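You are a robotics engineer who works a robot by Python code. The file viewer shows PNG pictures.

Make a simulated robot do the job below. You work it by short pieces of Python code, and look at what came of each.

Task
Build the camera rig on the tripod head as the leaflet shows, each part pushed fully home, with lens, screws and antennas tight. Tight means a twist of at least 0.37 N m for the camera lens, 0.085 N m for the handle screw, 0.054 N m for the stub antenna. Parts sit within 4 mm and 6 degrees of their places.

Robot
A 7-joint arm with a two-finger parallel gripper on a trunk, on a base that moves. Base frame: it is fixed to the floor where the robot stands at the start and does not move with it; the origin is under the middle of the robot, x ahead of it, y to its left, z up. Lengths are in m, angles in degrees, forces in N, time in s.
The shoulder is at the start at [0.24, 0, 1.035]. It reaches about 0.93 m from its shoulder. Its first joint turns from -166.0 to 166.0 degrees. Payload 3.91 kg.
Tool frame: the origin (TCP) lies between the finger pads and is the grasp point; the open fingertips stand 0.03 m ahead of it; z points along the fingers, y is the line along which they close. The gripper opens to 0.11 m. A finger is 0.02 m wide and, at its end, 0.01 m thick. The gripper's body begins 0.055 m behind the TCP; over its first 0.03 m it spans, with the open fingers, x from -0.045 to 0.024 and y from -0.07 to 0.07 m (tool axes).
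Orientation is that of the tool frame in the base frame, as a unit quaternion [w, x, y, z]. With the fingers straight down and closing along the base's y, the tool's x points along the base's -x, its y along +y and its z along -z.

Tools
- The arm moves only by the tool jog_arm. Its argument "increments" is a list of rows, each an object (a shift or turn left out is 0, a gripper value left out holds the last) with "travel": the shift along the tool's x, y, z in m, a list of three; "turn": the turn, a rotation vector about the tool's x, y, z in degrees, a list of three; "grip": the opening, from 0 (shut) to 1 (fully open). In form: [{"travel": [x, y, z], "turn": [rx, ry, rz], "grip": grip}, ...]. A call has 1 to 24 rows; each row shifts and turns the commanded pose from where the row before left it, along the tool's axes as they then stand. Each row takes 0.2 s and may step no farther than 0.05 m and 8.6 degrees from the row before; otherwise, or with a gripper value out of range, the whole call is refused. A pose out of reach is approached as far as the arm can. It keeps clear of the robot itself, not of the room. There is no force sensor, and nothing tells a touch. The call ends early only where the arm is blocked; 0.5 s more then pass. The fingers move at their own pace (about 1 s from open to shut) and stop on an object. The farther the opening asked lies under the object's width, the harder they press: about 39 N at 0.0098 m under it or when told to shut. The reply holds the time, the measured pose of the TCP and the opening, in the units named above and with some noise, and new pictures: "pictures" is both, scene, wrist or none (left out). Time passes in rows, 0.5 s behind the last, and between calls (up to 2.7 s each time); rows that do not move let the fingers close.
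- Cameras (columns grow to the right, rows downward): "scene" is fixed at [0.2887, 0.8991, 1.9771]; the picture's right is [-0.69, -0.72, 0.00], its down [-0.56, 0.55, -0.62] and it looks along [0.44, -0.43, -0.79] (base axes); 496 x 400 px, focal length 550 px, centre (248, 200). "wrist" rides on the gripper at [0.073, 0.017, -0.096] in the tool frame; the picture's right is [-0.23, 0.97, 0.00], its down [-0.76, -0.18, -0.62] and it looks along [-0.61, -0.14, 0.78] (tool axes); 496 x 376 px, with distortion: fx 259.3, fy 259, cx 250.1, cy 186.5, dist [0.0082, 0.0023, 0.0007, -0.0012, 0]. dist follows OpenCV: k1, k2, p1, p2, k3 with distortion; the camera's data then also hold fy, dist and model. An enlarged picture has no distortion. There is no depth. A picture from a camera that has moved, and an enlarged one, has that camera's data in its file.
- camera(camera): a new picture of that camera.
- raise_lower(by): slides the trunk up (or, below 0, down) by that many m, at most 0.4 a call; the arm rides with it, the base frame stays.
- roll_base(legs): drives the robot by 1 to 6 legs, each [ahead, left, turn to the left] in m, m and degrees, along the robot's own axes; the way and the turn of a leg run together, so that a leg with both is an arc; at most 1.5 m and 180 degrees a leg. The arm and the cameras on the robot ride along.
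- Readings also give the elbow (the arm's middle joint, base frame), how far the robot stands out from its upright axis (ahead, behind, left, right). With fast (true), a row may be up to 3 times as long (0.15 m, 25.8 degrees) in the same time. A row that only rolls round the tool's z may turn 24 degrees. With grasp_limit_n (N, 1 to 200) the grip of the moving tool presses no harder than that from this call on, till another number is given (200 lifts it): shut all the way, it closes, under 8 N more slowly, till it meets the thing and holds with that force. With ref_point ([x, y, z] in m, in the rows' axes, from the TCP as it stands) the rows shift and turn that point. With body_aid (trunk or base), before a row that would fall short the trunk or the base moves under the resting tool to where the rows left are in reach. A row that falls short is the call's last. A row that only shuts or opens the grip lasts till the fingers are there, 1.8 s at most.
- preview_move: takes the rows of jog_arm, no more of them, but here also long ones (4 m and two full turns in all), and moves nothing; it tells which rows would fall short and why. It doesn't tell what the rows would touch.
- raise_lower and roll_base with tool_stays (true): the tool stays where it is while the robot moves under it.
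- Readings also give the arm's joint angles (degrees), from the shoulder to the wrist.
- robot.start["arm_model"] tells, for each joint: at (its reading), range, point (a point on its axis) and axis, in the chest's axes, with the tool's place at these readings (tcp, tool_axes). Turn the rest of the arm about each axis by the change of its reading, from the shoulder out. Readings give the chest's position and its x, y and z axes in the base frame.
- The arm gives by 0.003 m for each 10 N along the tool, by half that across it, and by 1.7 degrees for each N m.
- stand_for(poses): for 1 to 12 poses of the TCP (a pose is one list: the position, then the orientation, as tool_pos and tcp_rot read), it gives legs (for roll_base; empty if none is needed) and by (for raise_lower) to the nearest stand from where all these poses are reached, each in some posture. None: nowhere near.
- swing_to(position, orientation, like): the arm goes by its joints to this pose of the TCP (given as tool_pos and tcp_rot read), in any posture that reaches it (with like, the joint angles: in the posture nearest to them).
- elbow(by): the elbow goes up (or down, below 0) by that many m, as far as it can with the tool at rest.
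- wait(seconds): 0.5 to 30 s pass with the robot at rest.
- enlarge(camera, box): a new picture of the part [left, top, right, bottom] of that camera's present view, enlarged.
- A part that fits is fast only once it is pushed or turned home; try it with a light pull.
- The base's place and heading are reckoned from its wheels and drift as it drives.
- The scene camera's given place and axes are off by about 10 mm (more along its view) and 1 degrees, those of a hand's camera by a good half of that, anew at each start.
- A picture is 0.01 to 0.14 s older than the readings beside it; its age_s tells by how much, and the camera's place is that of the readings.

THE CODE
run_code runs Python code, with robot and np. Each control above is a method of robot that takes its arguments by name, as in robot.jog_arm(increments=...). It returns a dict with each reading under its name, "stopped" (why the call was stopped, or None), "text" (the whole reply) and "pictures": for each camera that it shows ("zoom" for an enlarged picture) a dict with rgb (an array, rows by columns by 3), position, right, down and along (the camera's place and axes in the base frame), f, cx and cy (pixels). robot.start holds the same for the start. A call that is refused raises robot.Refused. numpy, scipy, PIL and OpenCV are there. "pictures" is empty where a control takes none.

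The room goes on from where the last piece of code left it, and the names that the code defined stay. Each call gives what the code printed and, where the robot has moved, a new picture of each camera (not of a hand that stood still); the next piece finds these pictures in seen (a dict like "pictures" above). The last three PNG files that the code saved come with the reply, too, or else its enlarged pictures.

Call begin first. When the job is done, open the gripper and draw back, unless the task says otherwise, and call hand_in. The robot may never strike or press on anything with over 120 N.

Request:
begin()

```text
The code runs in /workdir/runs/start0.
t: 0.0
tool_pos: [0.3286, 0.3524, 1.089]
tcp_rot: [0.0, -0.001, 1.0, 0.001]
gripper_width: 0.11
joint angles: [-12.4, 109.4, -59.6, 115.2, -58.2, 106.9, -42.3]
elbow: [0.5612, 0.1015, 1.1711]
trunk travel left (down, up): [-0.55, 0.132]
robot x, y, heading: [-0.0021, 0.0019, 0.1]
stands out: [0.632, 0.34, 0.422, 0.34]
chest position: [0.1405, -0.0001, 1.0341]
chest axes: [[1.0, 0.0, 0.0], [0.0, 1.0, 0.0], [0.0, 0.0, 1.0]]
at 0 s; pictures: scene, wrist
```

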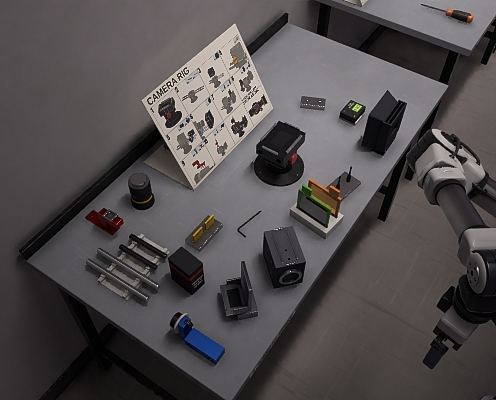

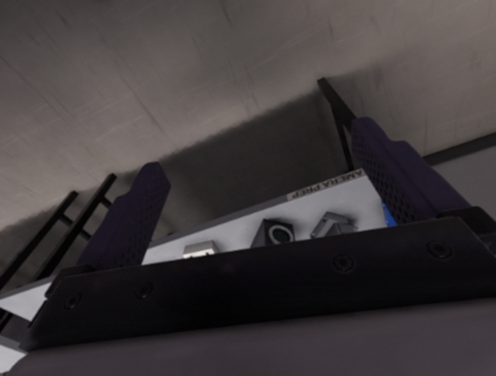

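```python
import os, json
from PIL import Image
print(robot.start.keys())
print(robot.start['arm_model'])
print({k:(v if k!='rgb' else v.shape) for k,v in robot.start['pictures']['scene'].items()})
print({k:(v if k!='rgb' else v.shape) for k,v in robot.start['pictures']['wrist'].items()})
r=robot.enlarge(camera='scene',box=[135,15,285,195])
print(r['text'])
z=r['pictures']['zoom']; print(z['rgb'].shape, {k:v for k,v in z.items() if k!='rgb'})
Image.fromarray(z['rgb']).save('a.png')
```

```text
dict_keys(['stopped', 'text', 't', 'tool_pos', 'tcp_rot', 'gripper_width', 'joint angles', 'elbow', 'trunk travel left (down, up)', 'robot x, y, heading', 'stands out', 'chest position', 'chest axes', 'pictures', 'arm_model'])
{'at': [-12.37, 109.42, -59.59, 115.16, -58.23, 106.93, -42.33], 'range': [[-164.0, 164.0], [-66.0, 124.0], [-147.0, 147.0], [2.0, 147.0], [-164.0, 164.0], [-115.0, 115.0], [-172.0, 172.0]], 'point': [[0.1, 0.0, 0.1], [0.1, 0.0, 0.0], [0.1995, 0.0218, 0.0359], [0.4193, 0.1012, 0.1365], [0.362, 0.1939, 0.1878], [0.1887, 0.3516, 0.259], [0.1888, 0.3515, 0.189]], 'axis': [[0.0, 0.0, -1.0], [0.2142, -0.9768, 0.0], [0.9212, 0.202, 0.3325], [-0.1717, -0.5558, 0.8134], [-0.7077, 0.644, 0.2907], [-0.6731, -0.7396, -0.0001], [0.0005, -0.0002, -1.0]], 'slides': [False, False, False, False, False, False, False], 'tcp': [0.1888, 0.3515, 0.054], 'tool_axes': [[-1.0, -0.0004, -0.0005], [-0.0004, 1.0, -0.0002], [0.0005, -0.0002, -1.0]]}
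{'position': array([0.2887, 0.8991, 1.9771]), 'right': array([-0.695, -0.719,  0.   ]), 'down': array([-0.565 ,  0.5462, -0.6185]), 'along': array([ 0.4447, -0.4298, -0.7858]), 'f': 549.5, 'cx': 248.0, 'cy': 200.0, 'age_s': 0.022, 'rgb': (400, 496, 3)}
{'position': array([0.2569, 0.3692, 1.1841]), 'right': array([2.281e-01, 9.736e-01, 6.000e-04]), 'down': array([ 0.7608, -0.1786,  0.6239]), 'along': array([ 0.6075, -0.1419, -0.7815]), 'f': 259.3, 'cx': 250.1, 'cy': 186.5, 'fy': 259.0, 'dist': array([ 0.0082,  0.0023,  0.0007, -0.0012,  0.    ]), 'model': 'radial', 'age_s': 0.019, 'rgb': (376, 496, 3)}
2.22 times; it has an f, cx and cy of its own
(400, 496, 3) {'position': array([0.2887, 0.8991, 1.9771]), 'right': array([-0.695, -0.719,  0.   ]), 'down': array([-0.565 ,  0.5462, -0.6185]), 'along': array([ 0.4447, -0.4298, -0.7858]), 'f': 1221.1, 'cx': 332.4, 'cy': 411.1, 'age_s': 0.022}
at 0 s; pictures: a.png
```

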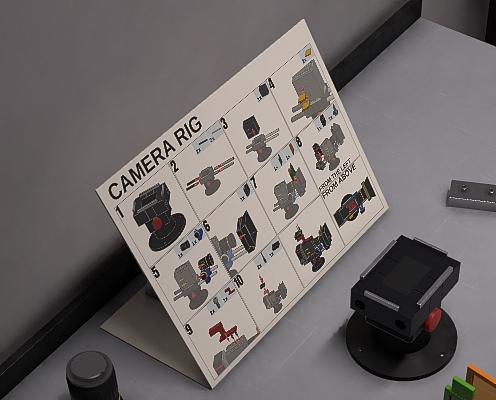

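```python
def zoom(cam, box, name=None):
    r=robot.enlarge(camera=cam,box=[float(b) for b in box])
    z=r['pictures']['zoom']
    if name: Image.fromarray(z['rgb']).save(name)
    return z
def mosaic(cam, box, nx, ny, name):
    l,t,r,b=box
    w=(r-l)/nx; h=(b-t)/ny
    rows=[]
    for j in range(ny):
        rows.append(np.hstack([zoom(cam,[l+i*w,t+j*h,l+(i+1)*w,t+(j+1)*h])['rgb'] for i in range(nx)]))
    im=np.vstack(rows); Image.fromarray(im).save(name); return im
im=mosaic('scene',[135,20,135+2*82.667,20+3*66.667],2,3,'a.png'); print(im.shape)
im=mosaic('scene',[70,160,70+3*82.667,160+3*66.667],3,3,'b.png')
im=mosaic('scene',[240,70,240+2*82.667+0,70+3*66.667],2,3,'c.png')
```

```text
(1200, 992, 3)
at 0 s; pictures: a.png, b.png, c.png
```

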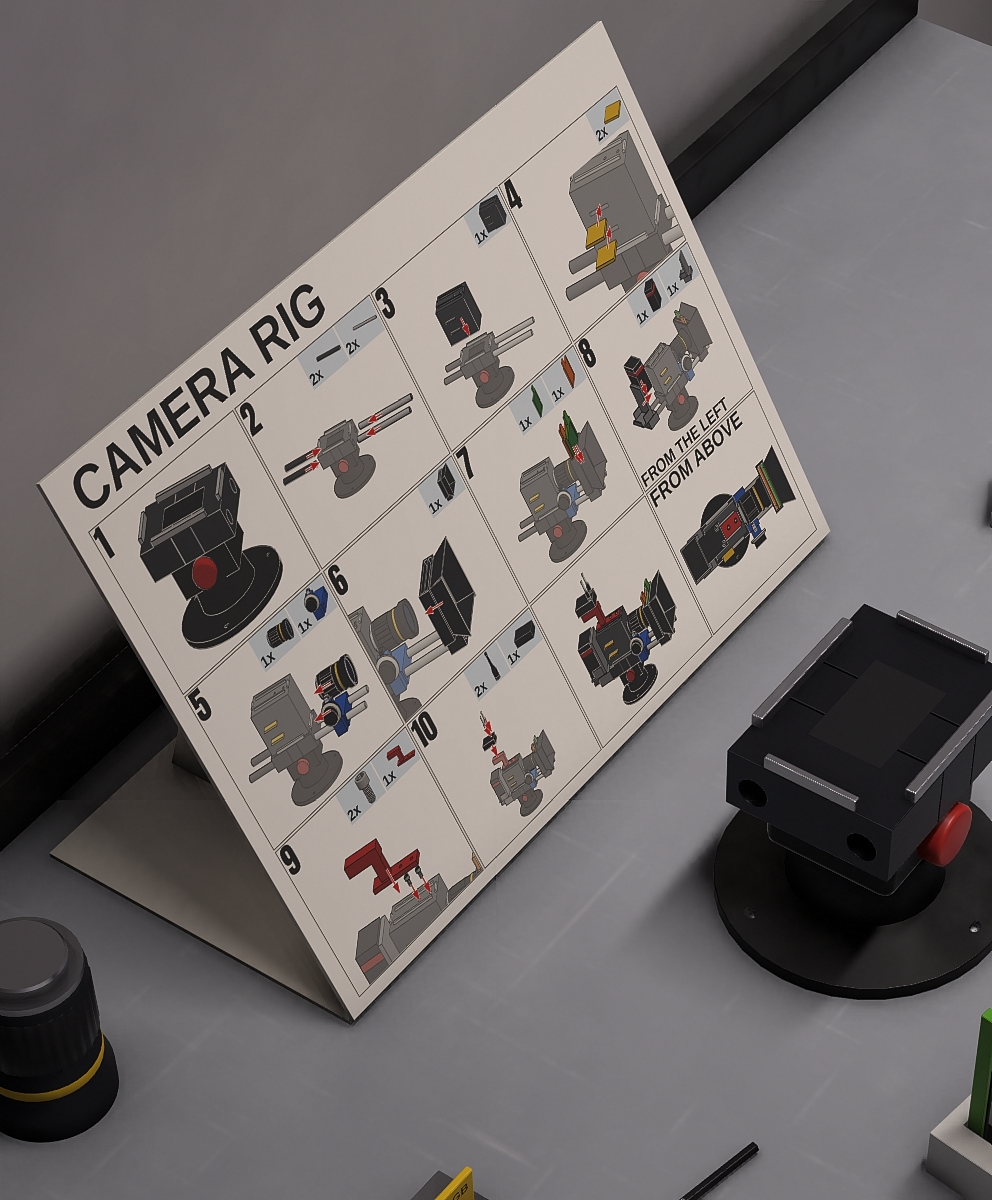

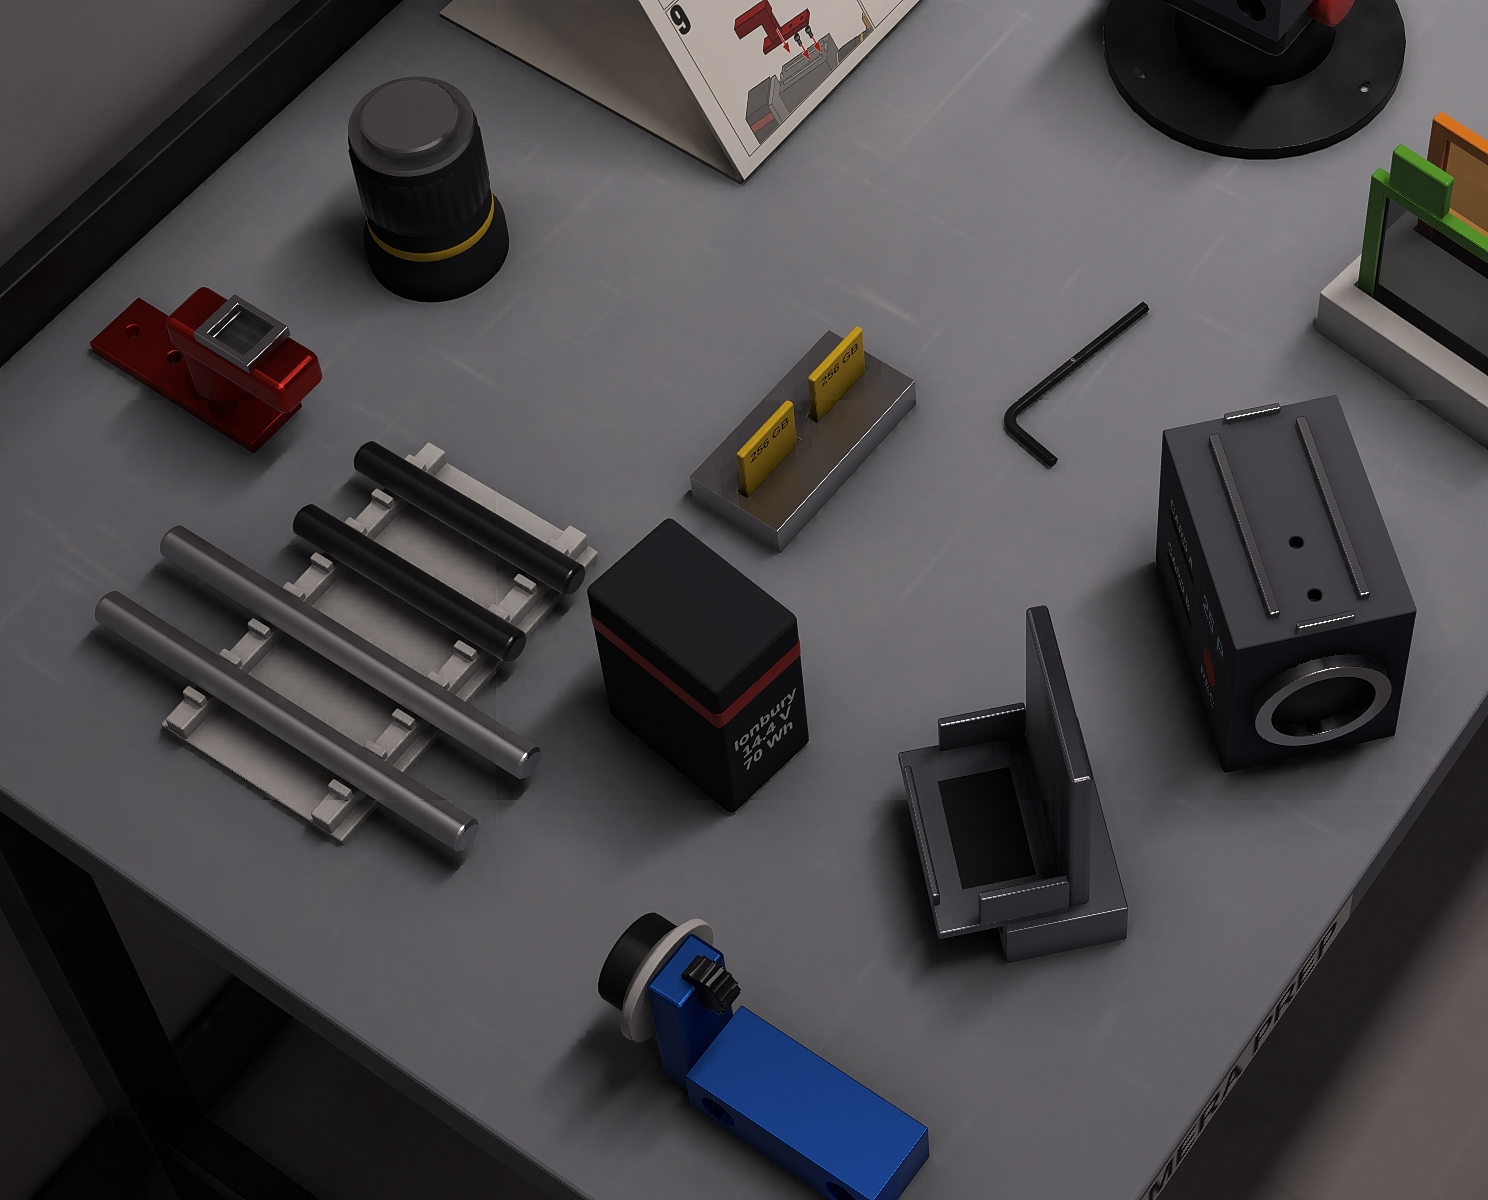

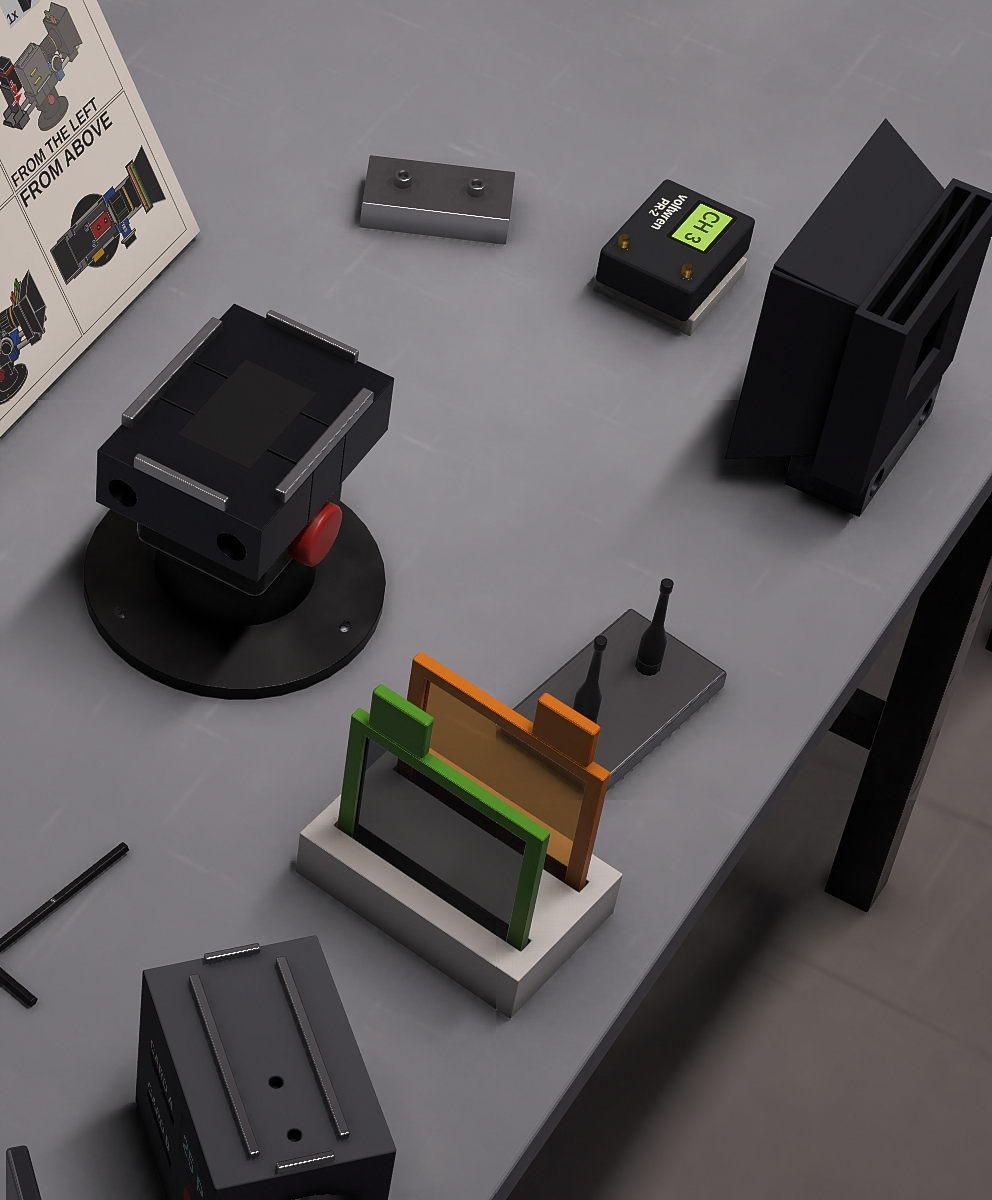

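```python
import time, cv2, pickle
from scipy.spatial.transform import Rotation as Rot
np.set_printoptions(precision=4, suppress=True, linewidth=160)
im=np.array(Image.open('a.png'))
src=np.float32([[37,484],[601,21],[830,535],[354,1020]])
W,H=1600,1200
M=cv2.getPerspectiveTransform(src,np.float32([[0,0],[W,0],[W,H],[0,H]]))
Image.fromarray(cv2.warpPerspective(im,M,(W,H),flags=cv2.INTER_CUBIC)).save('a2.png')
S0=robot.start['pictures']['scene']
def ray(p,u,v):
    d=p['along']+p['right']*(u-p['cx'])/p['f']+p['down']*(v-p['cy'])/p['f']
    return np.array(p['position']), d/np.linalg.norm(d)
def onz(p,u,v,z):
    o,d=ray(p,u,v); return o+d*(z-o[2])/d[2]
for z in (0.7,0.75,0.8):
    print(z,[onz(S0,u,v,z)[:2] for u,v in [(447,87),(235,400),(25,260),(288,23),(279,170)]])
print(robot.start['text'])
```

```text
0.7 [array([ 0.8883, -0.657 ]), array([0.6115, 0.6288]), array([1.284 , 0.7818]), array([ 1.543 , -0.5337]), array([1.0297, 0.0497])]
0.75 [array([ 0.8648, -0.5961]), array([0.5988, 0.6393]), array([1.2451, 0.7864]), array([ 1.4939, -0.4776]), array([1.0007, 0.0829])]
0.8 [array([ 0.8413, -0.5352]), array([0.5862, 0.6499]), array([1.2061, 0.791 ]), array([ 1.4448, -0.4215]), array([0.9717, 0.1162])]
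t: 0.0
tool_pos: [0.3286, 0.3524, 1.089]
tcp_rot: [0.0, -0.001, 1.0, 0.001]
gripper_width: 0.11
joint angles: [-12.4, 109.4, -59.6, 115.2, -58.2, 106.9, -42.3]
elbow: [0.5612, 0.1015, 1.1711]
trunk travel left (down, up): [-0.55, 0.132]
robot x, y, heading: [-0.0021, 0.0019, 0.1]
stands out: [0.632, 0.34, 0.422, 0.34]
chest position: [0.1405, -0.0001, 1.0341]
chest axes: [[1.0, 0.0, 0.0], [0.0, 1.0, 0.0], [0.0, 0.0, 1.0]]
at 0 s; pictures: a2.png
```

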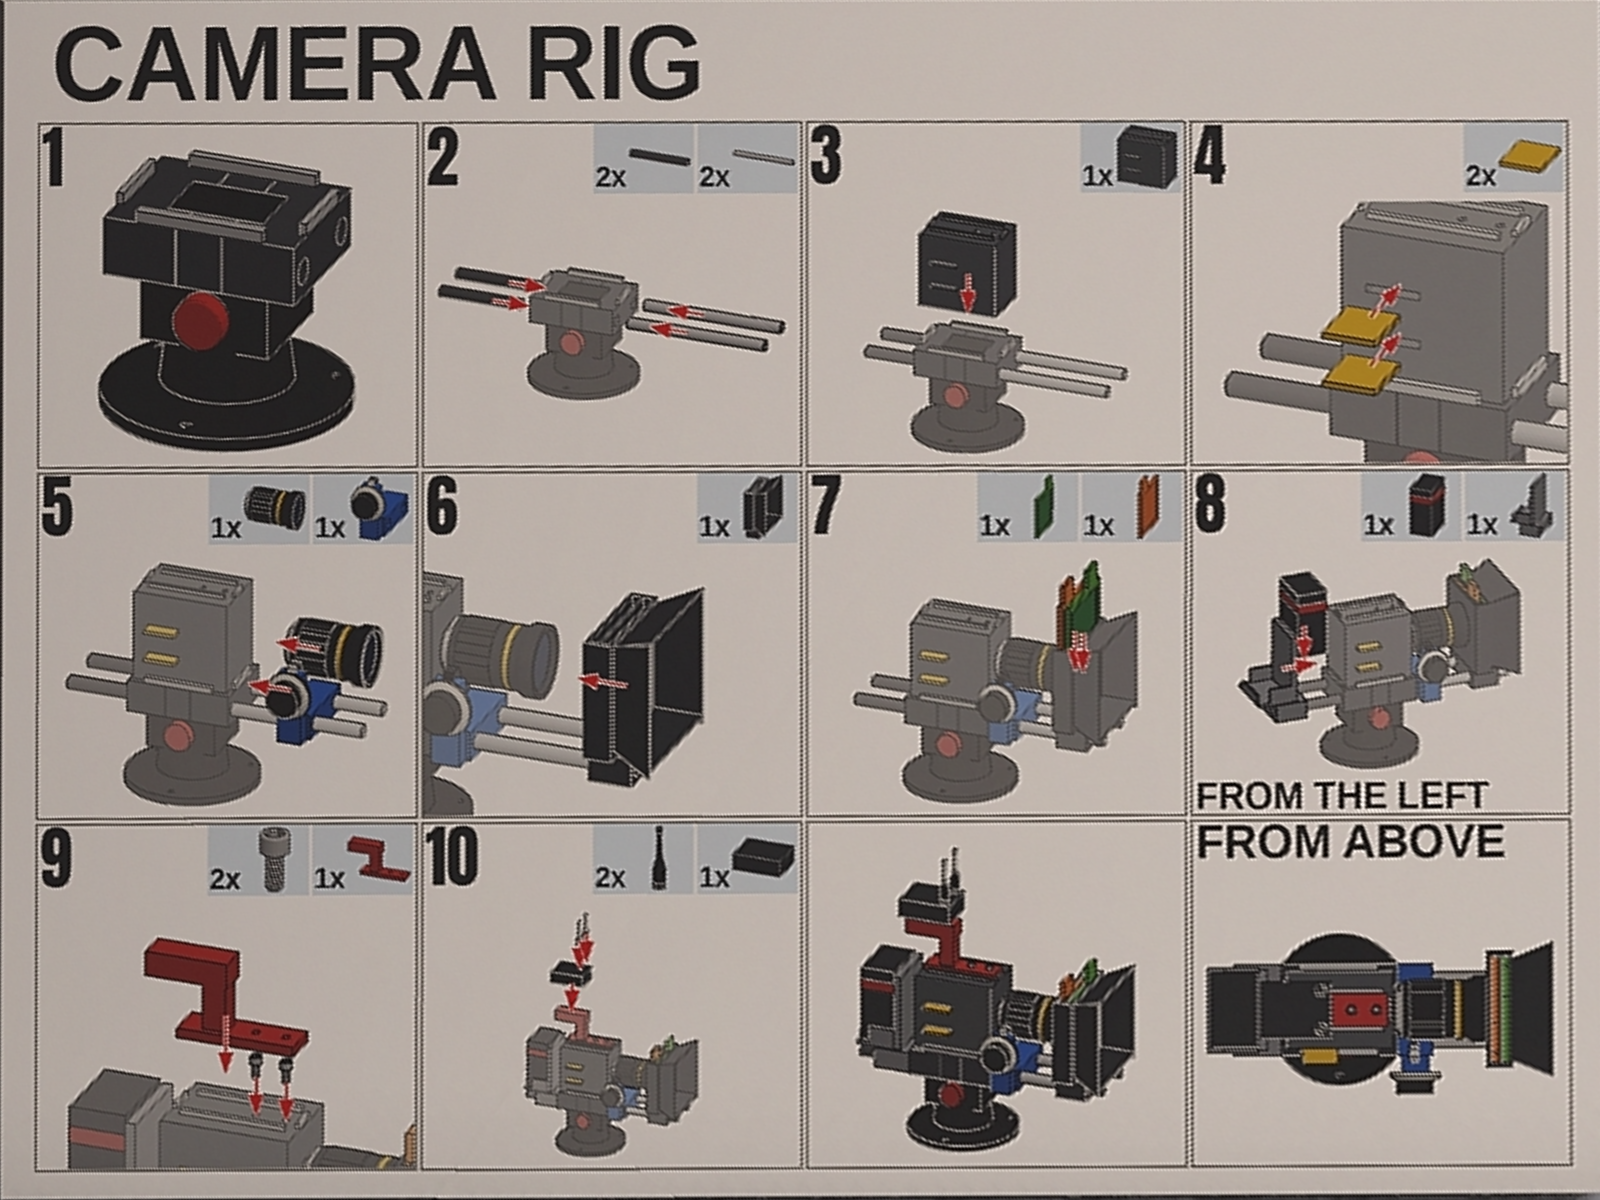

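```python
lib = r'''
import time, cv2, pickle, os
from PIL import Image, ImageDraw
from scipy.spatial.transform import Rotation as Rot
def q2R(q): return Rot.from_quat([q[1],q[2],q[3],q[0]]).as_matrix()
def R2q(R):
    q=Rot.from_matrix(R).as_quat(); return [float(q[3]),float(q[0]),float(q[1]),float(q[2])]
def rv(v): return Rot.from_rotvec(np.radians(np.array(v,float))).as_matrix()
def Rz(a): return rv([0,0,a])
def Ry(a): return rv([0,a,0])
def Rx(a): return rv([a,0,0])
def logR(R): return np.degrees(Rot.from_matrix(R).as_rotvec())
def unit(v): v=np.array(v,float); return v/np.linalg.norm(v)
def T_(p,R):
    T=np.eye(4); T[:3,:3]=R; T[:3,3]=p; return T
def inv(T): return np.linalg.inv(T)
def ap(T,p): return np.array(p,float)@T[:3,:3].T+T[:3,3]
DOWN=np.array([[-1.,0,0],[0,1,0],[0,0,-1]])
'''
open('lib0.py','w').write(lib); exec(lib)
im=mosaic('scene',[496-2*82.667,120,496,120+4*66.667],2,4,'a.png')
z=zoom('wrist',[0,0,496,376],'b.png'); print({k:v for k,v in z.items() if k!='rgb'}, z['rgb'].shape)
r=robot.camera(camera='wrist'); print(r.keys(), r['text'])
r=robot.wait(seconds=0.5); print({k:v for k,v in r.items() if k!='text'})
print([m for m in dir(robot) if not m.startswith('_')])
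```

```text
{'position': array([0.2569, 0.3692, 1.1841]), 'right': array([0.2281, 0.9736, 0.0006]), 'down': array([ 0.7608, -0.1786,  0.6239]), 'along': array([ 0.6075, -0.1419, -0.7815]), 'f': 259.8, 'cx': 249.1, 'cy': 186.3, 'age_s': 0.019} (375, 496, 3)
dict_keys(['stopped', 'text', 'taken', 'pictures']) taken
{'stopped': None, 't': 0.5, 'tool_pos': [0.3287, 0.3524, 1.089], 'tcp_rot': [0.0, -0.001, 1.0, 0.001], 'gripper_width': 0.11, 'joint angles': [-12.4, 109.4, -59.6, 115.2, -58.2, 106.9, -42.3], 'elbow': [0.5612, 0.1015, 1.1711], 'trunk travel left (down, up)': [-0.55, 0.132], 'robot x, y, heading': [-0.0021, 0.0019, 0.1], 'stands out': [0.632, 0.34, 0.422, 0.34], 'chest position': [0.1405, -0.0001, 1.0341], 'chest axes': [[1.0, 0.0, 0.0], [0.0, 1.0, 0.0], [0.0, 0.0, 1.0]], 'pictures': {}}
['Refused', 'start']
at 1 s; pictures: scene, wrist, a.png, b.png
```

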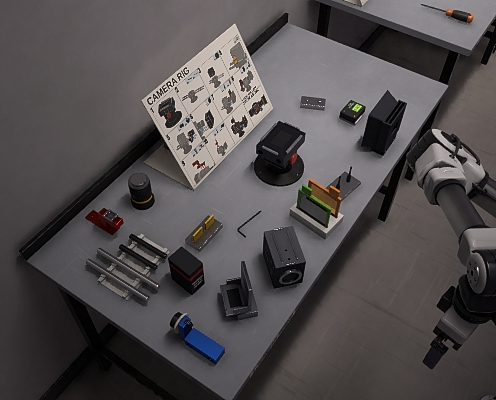

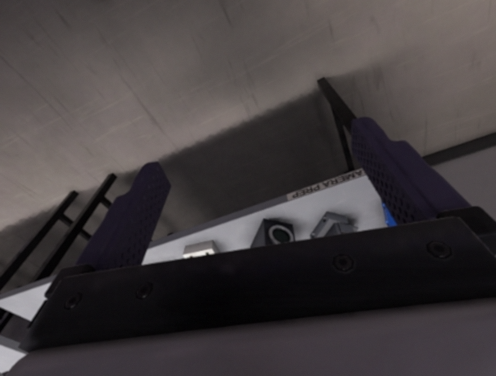

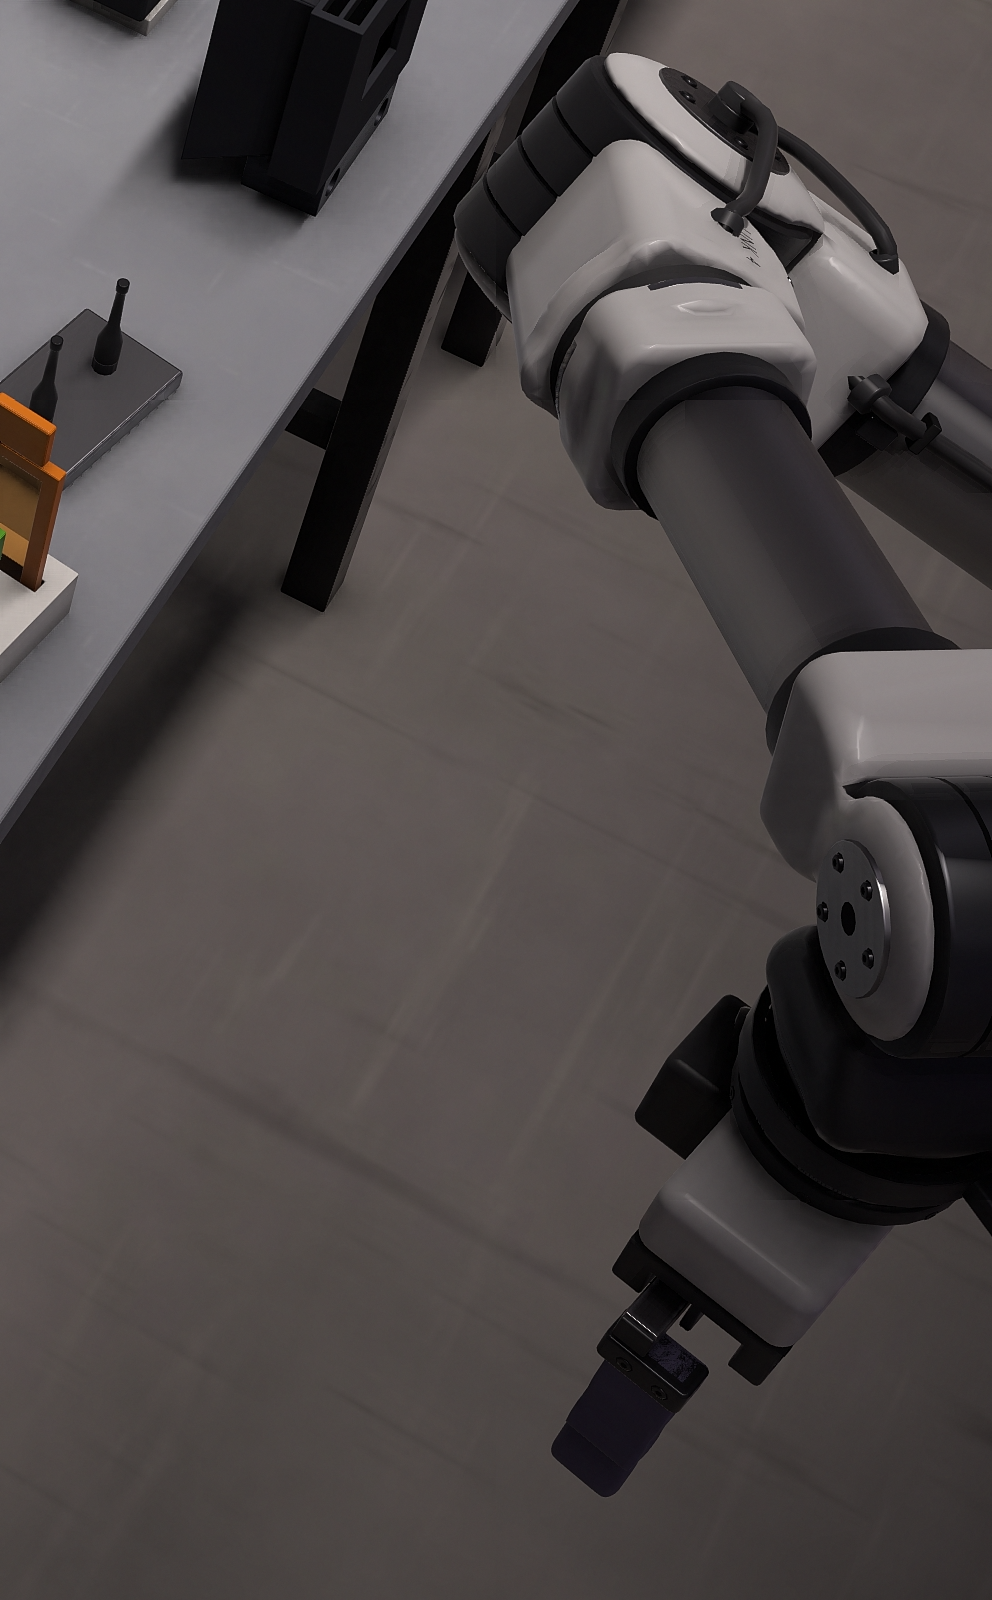

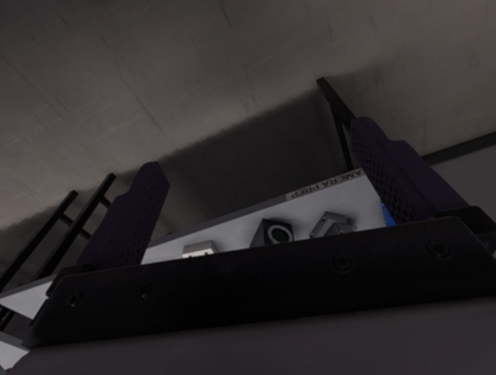

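```python
lib = r'''
LAST={}
def upd(r):
    if 'tool_pos' in r:
        LAST.clear(); LAST.update({k:v for k,v in r.items() if k!='pictures'})
    return r
def meas(): return T_(LAST['tool_pos'],q2R(LAST['tcp_rot']))
def tri(rays):
    A=np.zeros((3,3)); b=np.zeros(3)
    for o,d in rays:
        P=np.eye(3)-np.outer(d,d); A+=P; b+=P@o
    x=np.linalg.solve(A,b)
    return x,[float(np.linalg.norm(np.cross(x-o,d))) for o,d in rays]
AM=robot.start['arm_model']
_pt=np.array(AM['point']); _ax=np.array(AM['axis']); _ax/=np.linalg.norm(_ax,axis=1)[:,None]; _at=np.array(AM['at']); JR=np.array(AM['range'])
def fk(q):
    T=np.eye(4); pts=[]; axs=[]
    for i in range(7):
        pts.append(ap(T,_pt[i])); axs.append(T[:3,:3]@_ax[i])
        R=rv(_ax[i]*(q[i]-_at[i])); T=T@T_(_pt[i]-R@_pt[i],R)
    return T@T_(AM['tcp'],Rot.from_matrix(np.array(AM['tool_axes']).T).as_matrix()), np.array(pts), np.array(axs)
def chestT(): return T_(LAST['chest position'],np.array(LAST['chest axes']).T)
'''
open('lib1.py','w').write(lib); exec(lib)
upd(r)
W0=robot.start['pictures']['wrist']
print(tri([ray(W0,279,234),ray(S0,70+1322/6,160+698/6)]))
print(tri([ray(W0,184,248),ray(S0,240+517/6,70+980/6)]))
T,pts,axs=fk(np.zeros(7)); print(T,pts,axs,sep='\n')
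```

```text
(array([0.7203, 0.3328, 0.7803]), [0.004285037071329083, 0.004285037071329216])
(array([0.7649, 0.1008, 0.7281]), [0.03556654403424768, 0.035566544034247784])
[[-1.      0.      0.      0.1   ]
 [ 0.      1.      0.0001 -0.    ]
 [-0.      0.0001 -1.     -0.925 ]
 [ 0.      0.      0.      1.    ]]
[[ 0.1     0.      0.1   ]
 [ 0.1     0.      0.    ]
 [ 0.1    -0.     -0.108 ]
 [ 0.1353  0.     -0.36  ]
 [ 0.1    -0.     -0.4751]
 [ 0.1    -0.     -0.72  ]
 [ 0.1001 -0.     -0.79  ]]
[[ 0.      0.     -1.    ]
 [-0.     -1.      0.    ]
 [ 0.     -0.     -1.    ]
 [ 0.     -1.     -0.    ]
 [ 0.     -0.     -1.    ]
 [ 0.     -1.      0.    ]
 [ 0.      0.0001 -1.    ]]
at 1 s; pictures: none, as the robot has not moved
```

```python
def show(r=None):
    r=r or LAST
    print('t',r['t'],'pos',r['tool_pos'],'q',r['tcp_rot'],'w',r['gripper_width'],'stopped',r.get('stopped'))
    print('  J',r['joint angles'],'elbow',r['elbow'],'base',r['robot x, y, heading'],'trunk',r['trunk travel left (down, up)'])
r=upd(robot.raise_lower(by=0.1)); show()
r=upd(robot.roll_base(legs=[[0,0,12.1],[0.28,0,0]])); show(); print(r['text'])
```

```text
t 2.3 pos [0.3299, 0.3526, 1.1889] q [0.0, -0.001, 1.0, 0.001] w 0.11 stopped None
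  J [-12.5, 109.5, -59.4, 114.8, -58.1, 107.2, -42.4] elbow [0.5589, 0.1004, 1.2683] base [-0.0021, 0.0019, 0.1] trunk [-0.65, 0.032]
t 5.4 pos [0.5294, 0.4666, 1.1897] q [0.001, -0.101, 0.995, 0.0] w 0.11 stopped None
  J [-12.5, 109.6, -59.3, 114.8, -58.0, 107.3, -42.3] elbow [0.8032, 0.2674, 1.267] base [0.2759, 0.0616, 11.4] trunk [-0.647, 0.035]
t: 5.4
tool_pos: [0.5294, 0.4666, 1.1897]
tcp_rot: [0.001, -0.101, 0.995, 0.0]
gripper_width: 0.11
joint angles: [-12.5, 109.6, -59.3, 114.8, -58.0, 107.3, -42.3]
elbow: [0.8032, 0.2674, 1.267]
trunk travel left (down, up): [-0.647, 0.035]
robot x, y, heading: [0.2759, 0.0616, 11.4]
stands out: [0.632, 0.34, 0.422, 0.34]
chest position: [0.4155, 0.0846, 1.1318]
chest axes: [[0.9797, 0.2004, -0.0002], [-0.2004, 0.9797, 0.0], [0.0002, 0.0, 1.0]]
at 5 s; pictures: scene, wrist
```

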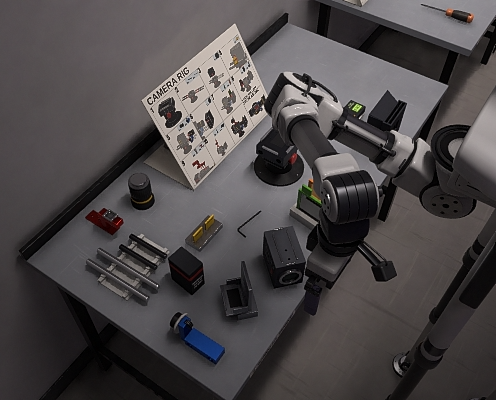

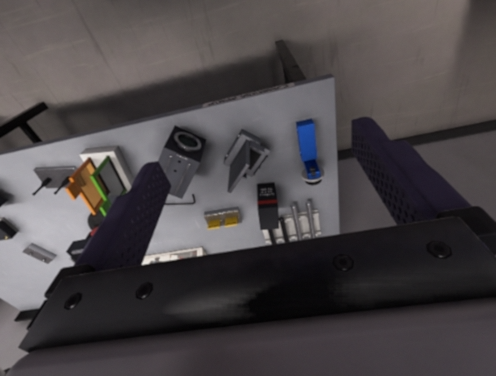

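```python
lib = r'''
ST={'cmd':None,'grip':1.0}
WB=np.eye(4)   # world <- base frame
def toolW(): return WB@meas()
def cmdW(): return WB@ST['cmd']
def sync(): ST['cmd']=meas()
def mkrows(T0,T1,step,astep,n=None):
    d=np.linalg.norm(T1[:3,3]-T0[:3,3]); w=logR(T0[:3,:3].T@T1[:3,:3])
    if n is None: n=max(1,int(np.ceil(max(d/step,np.linalg.norm(w)/astep)-1e-9)))
    return [T_(T0[:3,3]+(T1[:3,3]-T0[:3,3])*k/n,T0[:3,:3]@rv(w*k/n)) for k in range(1,n+1)]
def torows(T0,Ts):
    rows=[]
    for T in Ts:
        D=inv(T0)@T; rows.append({'travel':[float(x) for x in D[:3,3]],'turn':[float(x) for x in logR(D[:3,:3])]}); T0=T
    return rows
class Stop(Exception): pass
def runB(Ts,**kw):
    for i in range(0,len(Ts),24):
        ch=Ts[i:i+24]
        r=upd(robot.jog_arm(increments=torows(ST['cmd'],ch),**kw))
        ST['cmd']=ch[-1]
        if r['stopped']:
            print('STOPPED:',r['text']); sync(); raise Stop(r['stopped'])
    return r
def path(TWs,step=0.035,astep=7,**kw):
    Ts=[]; T0=ST['cmd']
    for TW in TWs:
        T1=inv(WB)@TW; Ts+=mkrows(T0,T1,step,astep); T0=T1
    return runB(Ts,**kw)
def go(p=None,R=None,step=0.035,astep=7,**kw):
    C=cmdW()
    return path([T_(C[:3,3] if p is None else p,C[:3,:3] if R is None else R)],step,astep,**kw)
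def rel(d,step=0.035,**kw): return go(cmdW()[:3,3]+np.array(d,float),None,step,**kw)
def err():
    C=cmdW(); M=toolW()
    return (M[:3,3]-C[:3,3])*1000, logR(M[:3,:3]@C[:3,:3].T)
def perr(s=''):
    e,a=err(); print(s,'pos',toolW()[:3,3].round(4),'err mm',e.round(1),'deg',a.round(2),'w',LAST['gripper_width'],'J',np.round(LAST['joint angles']).astype(int).tolist())
def prev(TWs,T0=None):
    rows=torows(ST['cmd'] if T0 is None else T0,[inv(WB)@T for T in TWs])
    r=robot.preview_move(increments=rows); return r['text']
def grip(w,lim=None):
    kw={} if lim is None else {'grasp_limit_n':lim}
    ST['grip']=float(np.clip(w/0.11,0,1))
    r=upd(robot.jog_arm(increments=[{'grip':ST['grip']}],**kw))
    if r['stopped']: print('STOPPED',r['text'])
    return r['gripper_width']
def wait(s=0.5): return upd(robot.wait(seconds=s))
def camT(p):
    R=np.array([p['right'],p['down'],p['along']]).T
    return T_(p['position'],Rot.from_matrix(R).as_matrix())
def yawdown(a): return Rz(a)@DOWN
'''
open('lib2.py','w').write(lib); exec(lib)
sync()
t0=time.time(); p=robot.camera(camera='wrist')['pictures']['wrist']; print(time.time()-t0)
X0=inv(meas())@camT(p); print(X0)
t0=time.time(); z=zoom('wrist',[100,100,182.6,162.6]); print(time.time()-t0,{k:v for k,v in z.items() if k!='rgb'},z['rgb'].shape)
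Tt=T_([0.70,0.33,1.12],yawdown(12))
print(prev([Tt]))
go(Tt[:3,3],Tt[:3,:3]); perr(); show()
```

```text
0.5473487377166748
[[-0.2279 -0.7624 -0.6056  0.0712]
 [ 0.9737 -0.1781 -0.1421  0.0174]
 [ 0.0005 -0.6221  0.783  -0.0931]
 [ 0.      0.      0.      1.    ]]
0.43550944328308105 {'position': array([0.456 , 0.4693, 1.2827]), 'right': array([ 0.0276,  0.9996, -0.0002]), 'down': array([ 0.7814, -0.0214,  0.6236]), 'along': array([ 0.6234, -0.0174, -0.7817]), 'f': 1553.4, 'cx': 896.9, 'cy': 518.2, 'age_s': 0.038} (375, 496, 3)
every row is in reach
 pos [0.6985 0.3278 1.1185] err mm [-1.5 -2.2 -1.5] deg [0.33 0.15 0.17] w 0.11 J [33, 104, -59, 134, -58, 100, -72]
t 7.2 pos [0.6985, 0.3278, 1.1185] q [-0.001, -0.106, 0.994, 0.003] w 0.11 stopped None
  J [32.8, 104.2, -59.3, 133.9, -58.0, 100.5, -72.5] elbow [0.8453, 0.0087, 1.2398] base [0.2763, 0.0616, 11.4] trunk [-0.647, 0.035]
at 7 s; pictures: scene, wrist, 040_zoom.png
```

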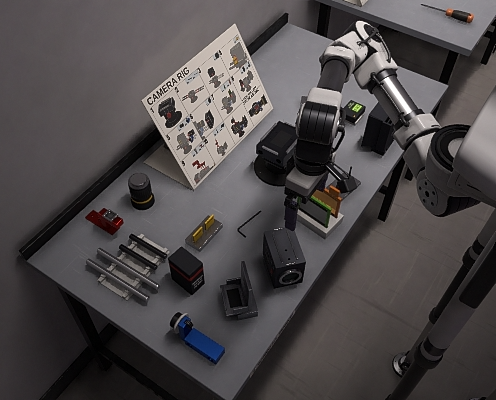

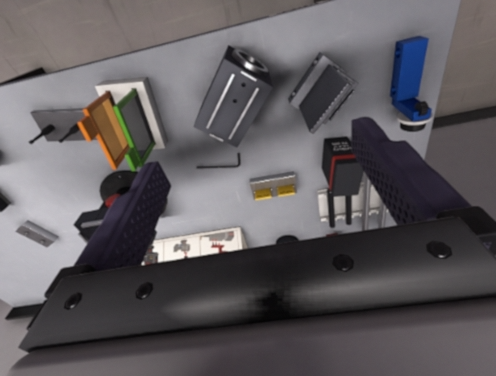

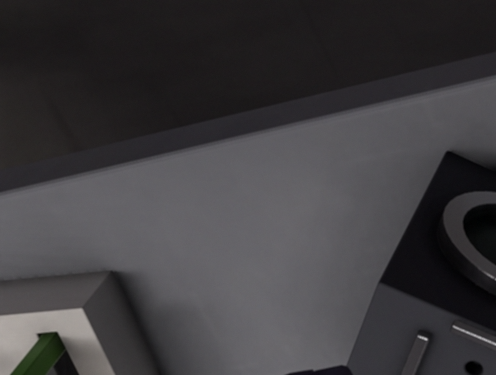

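```python
for i in range(6):
    r=upd(robot.jog_arm(increments=[{}],pictures='wrist')); p=r['pictures']['wrist']
    X=inv(meas())@camT(p); e,a=err()
    print(r['t'],r['tool_pos'],r['tcp_rot'],e.round(1),a.round(2),X[:3,3],logR(X0[:3,:3].T@X[:3,:3]).round(2),r['chest position'],r['robot x, y, heading'])
    Tf=chestT()@fk(r['joint angles'])[0]; print('   fk',Tf[:3,3],logR(Tf[:3,:3]@meas()[:3,:3].T).round(2))
```

```text
7.4 [0.6982, 0.3278, 1.1189] [0.0, -0.106, 0.994, 0.002] [-1.8 -2.2 -1.1] [0.23 0.02 0.17] [ 0.0721  0.018  -0.0949] [-0.    0.02 -0.13] [0.4158, 0.0845, 1.1323] [0.2763, 0.0617, 11.4]
   fk [0.6976 0.3281 1.1188] [-0.06  0.04  0.  ]
7.7 [0.6982, 0.3281, 1.1189] [0.0, -0.106, 0.994, 0.002] [-1.8 -1.9 -1.1] [0.23 0.02 0.17] [ 0.0723  0.0174 -0.0937] [-0.05 -0.13  0.01] [0.4158, 0.0847, 1.1323] [0.2763, 0.0617, 11.4]
   fk [0.6972 0.3286 1.1187] [-0.07  0.05  0.  ]
8.0 [0.6982, 0.3281, 1.1189] [0.0, -0.106, 0.994, 0.002] [-1.8 -1.9 -1.1] [0.23 0.02 0.17] [ 0.0723  0.0175 -0.0937] [-0.05 -0.14  0.01] [0.4158, 0.0846, 1.1323] [0.2764, 0.0617, 11.4]
   fk [0.6972 0.3285 1.1187] [-0.07  0.05  0.  ]
8.3 [0.6982, 0.3281, 1.1189] [0.0, -0.106, 0.994, 0.002] [-1.8 -1.9 -1.1] [0.23 0.02 0.17] [ 0.0723  0.0174 -0.0937] [-0.06 -0.13  0.02] [0.4158, 0.0846, 1.1323] [0.2763, 0.0617, 11.4]
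   fk [0.6972 0.3285 1.1187] [-0.07  0.05  0.  ]
8.6 [0.6982, 0.3281, 1.1189] [0.0, -0.106, 0.994, 0.002] [-1.8 -1.9 -1.1] [0.23 0.02 0.17] [ 0.0723  0.0174 -0.0937] [-0.05 -0.13  0.02] [0.4158, 0.0846, 1.1323] [0.2763, 0.0617, 11.4]
   fk [0.6972 0.3285 1.1187] [-0.07  0.05  0.  ]
8.9 [0.6982, 0.3281, 1.1189] [0.0, -0.106, 0.994, 0.002] [-1.8 -1.9 -1.1] [0.23 0.02 0.17] [ 0.0723  0.0174 -0.0937] [-0.05 -0.13  0.02] [0.4158, 0.0846, 1.1323] [0.2763, 0.0617, 11.4]
   fk [0.6972 0.3285 1.1187] [-0.07  0.05  0.  ]
at 9 s; pictures: scene, wrist
```

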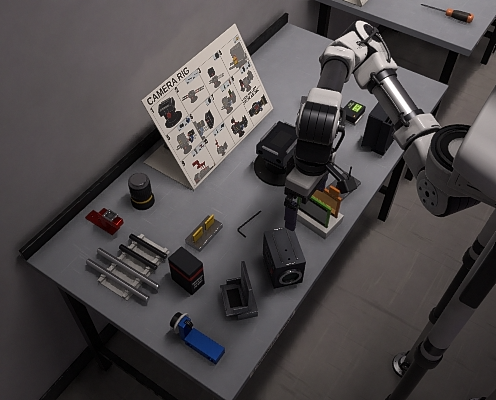

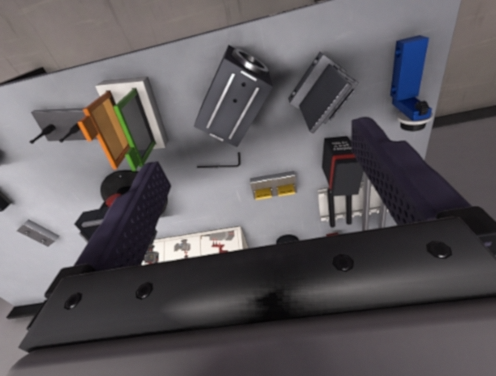

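```python
lib = r'''
CAL={'X':T_([0.0723,0.0174,-0.0945],X0[:3,:3]),'S':camT(S0),'use':'tool','Xc':np.eye(4)}
SHOTS=[]
def shot(cam='wrist',box=None,k=3,tag=''):
    Wd,Hd=(496,376) if cam=='wrist' else (496,400)
    if box is None: box=[0,0,496,250] if cam=='wrist' else [0,0,496,400]
    l,t,r,b=box; l=max(l,0); t=max(t,0); r=min(r,Wd); b=min(b,Hd)
    tw,th=Wd/k,Hd/k; ov=min(3,12/k)
    nx=max(1,int(np.ceil((r-l-ov)/(tw-ov)-1e-6))); ny=max(1,int(np.ceil((b-t-ov)/(th-ov)-1e-6)))
    xs=np.linspace(l,r-tw,nx) if nx>1 else [np.clip((l+r-tw)/2,0,Wd-tw)]
    ys=np.linspace(t,b-th,ny) if ny>1 else [np.clip((t+b-th)/2,0,Hd-th)]
    tiles=[]
    for y in ys:
        for x in xs:
            z=robot.enlarge(camera=cam,box=[float(x),float(y),float(x+tw),float(y+th)])['pictures']['zoom']
            tiles.append((z['rgb'],z['f'],z['cx'],z['cy']))
    s=dict(cam=cam,tiles=tiles,tool=meas(),given=camT(z),WB=WB.copy(),tag=tag,J=list(LAST['joint angles']),w=LAST['gripper_width'],chest=chestT(),id=len(SHOTS),cmd=ST['cmd'].copy())
    SHOTS.append(s); return s
def cpose(s):
    if s['cam']=='scene': return CAL['S']
    if 'fix' in s: return s['fix']
    if CAL['use']=='tool': return s['WB']@s['tool']@CAL['X']
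    return s['WB']@s['given']@CAL['Xc']
def curcam(cam='wrist'):
    return CAL['S'] if cam=='scene' else toolW()@CAL['X']
def pix(P,cam='wrist'):
    q=ap(inv(curcam(cam)),P); f,cx,cy=(259.8,250.1,186.5) if cam=='wrist' else (549.5,248,200)
    return np.stack([cx+f*q[...,0]/q[...,2],cy+f*q[...,1]/q[...,2]],-1)
def shotat(P,rad,cam='wrist',k=None,tag=''):
    c=pix(P,cam); d=np.linalg.norm(curcam(cam)[:3,3]-P); f=259.8 if cam=='wrist' else 549.5
    cs=ap(inv(curcam(cam)),P)[2]/d
    rp=rad*f/d/cs**2*1.05
    if k is None: k=float(np.clip(550/rp,1.5,6))
    return shot(cam,[c[0]-rp,c[1]-rp,c[0]+rp,c[1]+rp],k,tag)
def sample(s,D):
    # D: HxWx3 directions in camera frame
    out=np.zeros(D.shape[:2]+(3,),np.float32); wt=np.zeros(D.shape[:2],np.float32)
    zz=np.where(D[...,2]>1e-6,D[...,2],np.nan); x=D[...,0]/zz; y=D[...,1]/zz
    x=np.nan_to_num(x,nan=1e3); y=np.nan_to_num(y,nan=1e3)
    for rgb,f,cx,cy in s['tiles']:
        u=(x*f+cx-0.5).astype(np.float32); v=(y*f+cy-0.5).astype(np.float32); h,w=rgb.shape[:2]
        m=np.minimum(np.minimum(u+0.5,w-0.5-u),np.minimum(v+0.5,h-0.5-v)); m=np.clip(m,0,12)**2
        if m.max()<=0: continue
        im=cv2.remap(rgb,np.clip(u,-9,999),np.clip(v,-9,999),cv2.INTER_CUBIC,borderMode=cv2.BORDER_REPLICATE)
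        out+=im*m[...,None]; wt+=m
    return (out/np.maximum(wt,1e-6)[...,None]).clip(0,255).astype(np.uint8)
class View:
    def __init__(v,s,Rvc,f,size):
        v.s=s; v.Rvc=Rvc; v.f=f; v.W,v.H=size
        uu,vv=np.meshgrid(np.arange(v.W)+0.5,np.arange(v.H)+0.5)
        D=np.stack([(uu-v.W/2)/f,(vv-v.H/2)/f,np.ones_like(uu)],-1)@Rvc.T
        v.img=sample(s,D); v.ov=[]
    @property
    def T(v): return cpose(v.s)@T_([0,0,0],v.Rvc)
    def proj(v,P):
        q=ap(inv(v.T),P); return np.stack([v.W/2+v.f*q[...,0]/q[...,2],v.H/2+v.f*q[...,1]/q[...,2]],-1)
    def dirc(v,u,w): return unit(v.Rvc@np.array([(u-v.W/2)/v.f,(w-v.H/2)/v.f,1]))
    def ray(v,u,w):
        T=cpose(v.s); return T[:3,3],T[:3,:3]@v.dirc(u,w)
    def onplane(v,u,w,p0,n):
        o,d=v.ray(u,w); n=np.array(n,float); return o+d*((np.array(p0)-o)@n)/(d@n)
    def onz(v,u,w,z): return v.onplane(u,w,[0,0,z],[0,0,1])
    def draw(v,gam=0.6,lines=(),pts=(),ticks=True):
        im=(255*(v.img/255.)**gam).astype(np.uint8).copy()
        for L in lines:
            col=(0,255,0)
            if isinstance(L,tuple): L,col=L
            q=v.proj(np.array(L))-0.5
            if np.abs(q).max()<2e4: cv2.polylines(im,[np.round(q*16).astype(np.int32)],False,col,1,cv2.LINE_AA,4)
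        for P in pts:
            q=np.round((v.proj(np.array(P))-0.5)*16).astype(int)
            if np.abs(q).max()<2e5: cv2.circle(im,(int(q[0]),int(q[1])),40,(255,0,255),1,cv2.LINE_AA,4)
        if ticks:
            for x in range(0,v.W,100): cv2.line(im,(x,0),(x,8),(255,255,0),1); cv2.putText(im,str(x),(x+2,18),0,0.4,(255,255,0),1)
            for y in range(100,v.H,100): cv2.line(im,(0,y),(8,y),(255,255,0),1); cv2.putText(im,str(y),(10,y+4),0,0.4,(255,255,0),1)
        return im
def view(s,P,rad,size=(900,900),up=(0,0,1)):
    T=cpose(s); z=unit(np.array(P)-T[:3,3]); d=np.linalg.norm(np.array(P)-T[:3,3])
    x=np.cross(z,up)
    if np.linalg.norm(x)<0.05: x=np.cross(z,[1,0,0])
    x=unit(x); y=np.cross(z,x)
    return View(s,T[:3,:3].T@np.array([x,y,z]).T,size[0]/2*d/rad,size)
def ortho(s,p0,ex,ey,half,res=0.0002):
    # picture right=ex, picture up=ey
    nx,ny=int(2*half[0]/res),int(2*half[1]/res)
    a,b=np.meshgrid((np.arange(nx)+0.5-nx/2)*res,-(np.arange(ny)+0.5-ny/2)*res)
    P=np.array(p0)+a[...,None]*np.array(ex)+b[...,None]*np.array(ey)
    return sample(s,ap(inv(cpose(s)),P))
def save(im,name): Image.fromarray(im).save(name)
def gam(im,g=0.6): return (255*(im/255.)**g).astype(np.uint8)
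def toolfor(campos,target,camdown):
    z=unit(np.array(target)-campos); x=unit(np.cross(camdown,z)); y=np.cross(z,x)
    return T_(campos,np.array([x,y,z]).T)@inv(CAL['X'])
def aim(R,target,dist,pxy=(250,120)):
    # tool pose with orientation R that shows target at pixel pxy from dist
    d=unit([(pxy[0]-250.1)/259.8,(pxy[1]-186.5)/259.8,1]); pt=ap(CAL['X'],d*dist)
    return T_(np.array(target)-R@pt,R)
'''
open('lib3.py','w').write(lib); exec(lib)
sS=shot('scene',k=1)
s=shot('wrist',k=3)
v=view(s,[0.95,0.35,0.72],0.45,(1400,900)); save(v.draw(0.8),'a.png')
for uv in [(135+354/6,20+1020/6),(135+830/6,20+535/6)]: print(onz(S0,*uv,0.72))
```

```text
[1.138  0.3001 0.72  ]
[ 1.2194 -0.1183  0.72  ]
at 9 s; pictures: a.png
```

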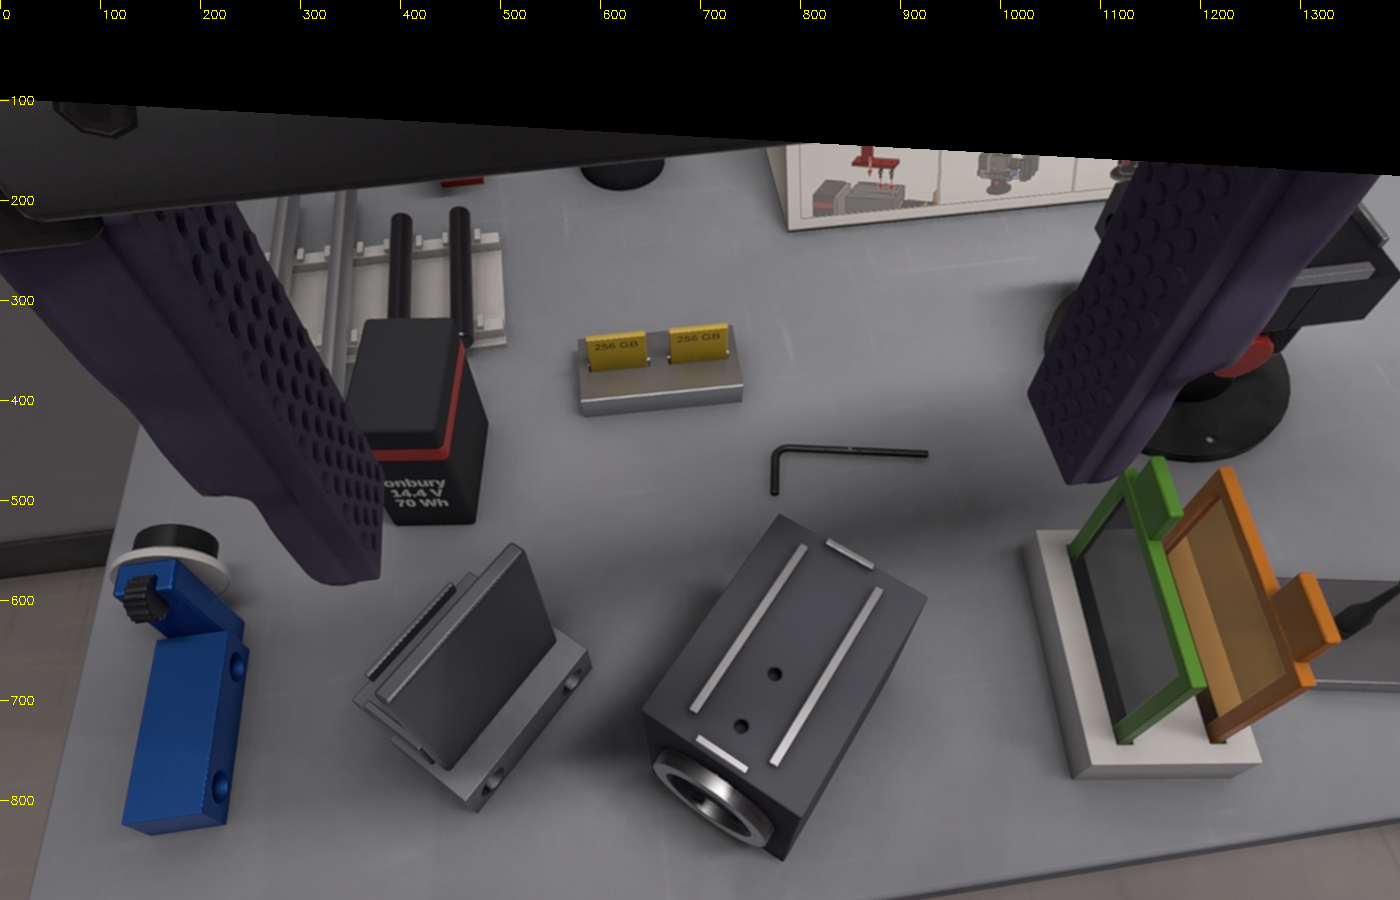

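```python
LC=np.array([1.25,0.10,0.85])
def Rtool(yaw,pitch=0,roll=0,spin=0):
    # yaw: heading; pitch: fingers tilt forward; roll: fingers tilt to the left; spin about fingers
    return Rz(yaw)@Ry(-pitch)@Rx(roll)@DOWN@Rz(spin)
cands=[(12,35,0,0,0.42,(250,110)),(-15,30,0,0,0.42,(250,110)),(40,30,0,0,0.42,(250,110)),(12,15,0,0,0.40,(250,130)),(12,50,0,0,0.40,(250,70))]
Ts=[]
for y,p_,r_,sp,d,pxy in cands:
    T=aim(Rtool(y,p_,r_,sp),LC,d,pxy); Ts.append(T); print(T[:3,3],ap(T,CAL['X'][:3,3]),prev([T]))
```

```text
[1.0156 0.0695 1.0449] [0.9011 0.0629 1.0808] every row is in reach
[1.0446 0.1746 1.0647] [0.943  0.2198 1.1103] every row is in reach
[ 1.0711 -0.0255  1.0647] [ 0.9757 -0.0828  1.1103] would fall short: row 1 (row 1: joint 7 at its end (1 is at the shoulder); short by 0.085 m and 7.0 degrees; another posture of the arm reaches the last pose; with body_aid the robot looks for a place from which the rows are in reach)
[1.0842 0.0884 1.0796] [0.9883 0.0858 1.1522] every row is in reach
[1.0142 0.0555 1.0201] [0.8943 0.0478 1.0254] every row is in reach
at 9 s; pictures: scene, wrist
```

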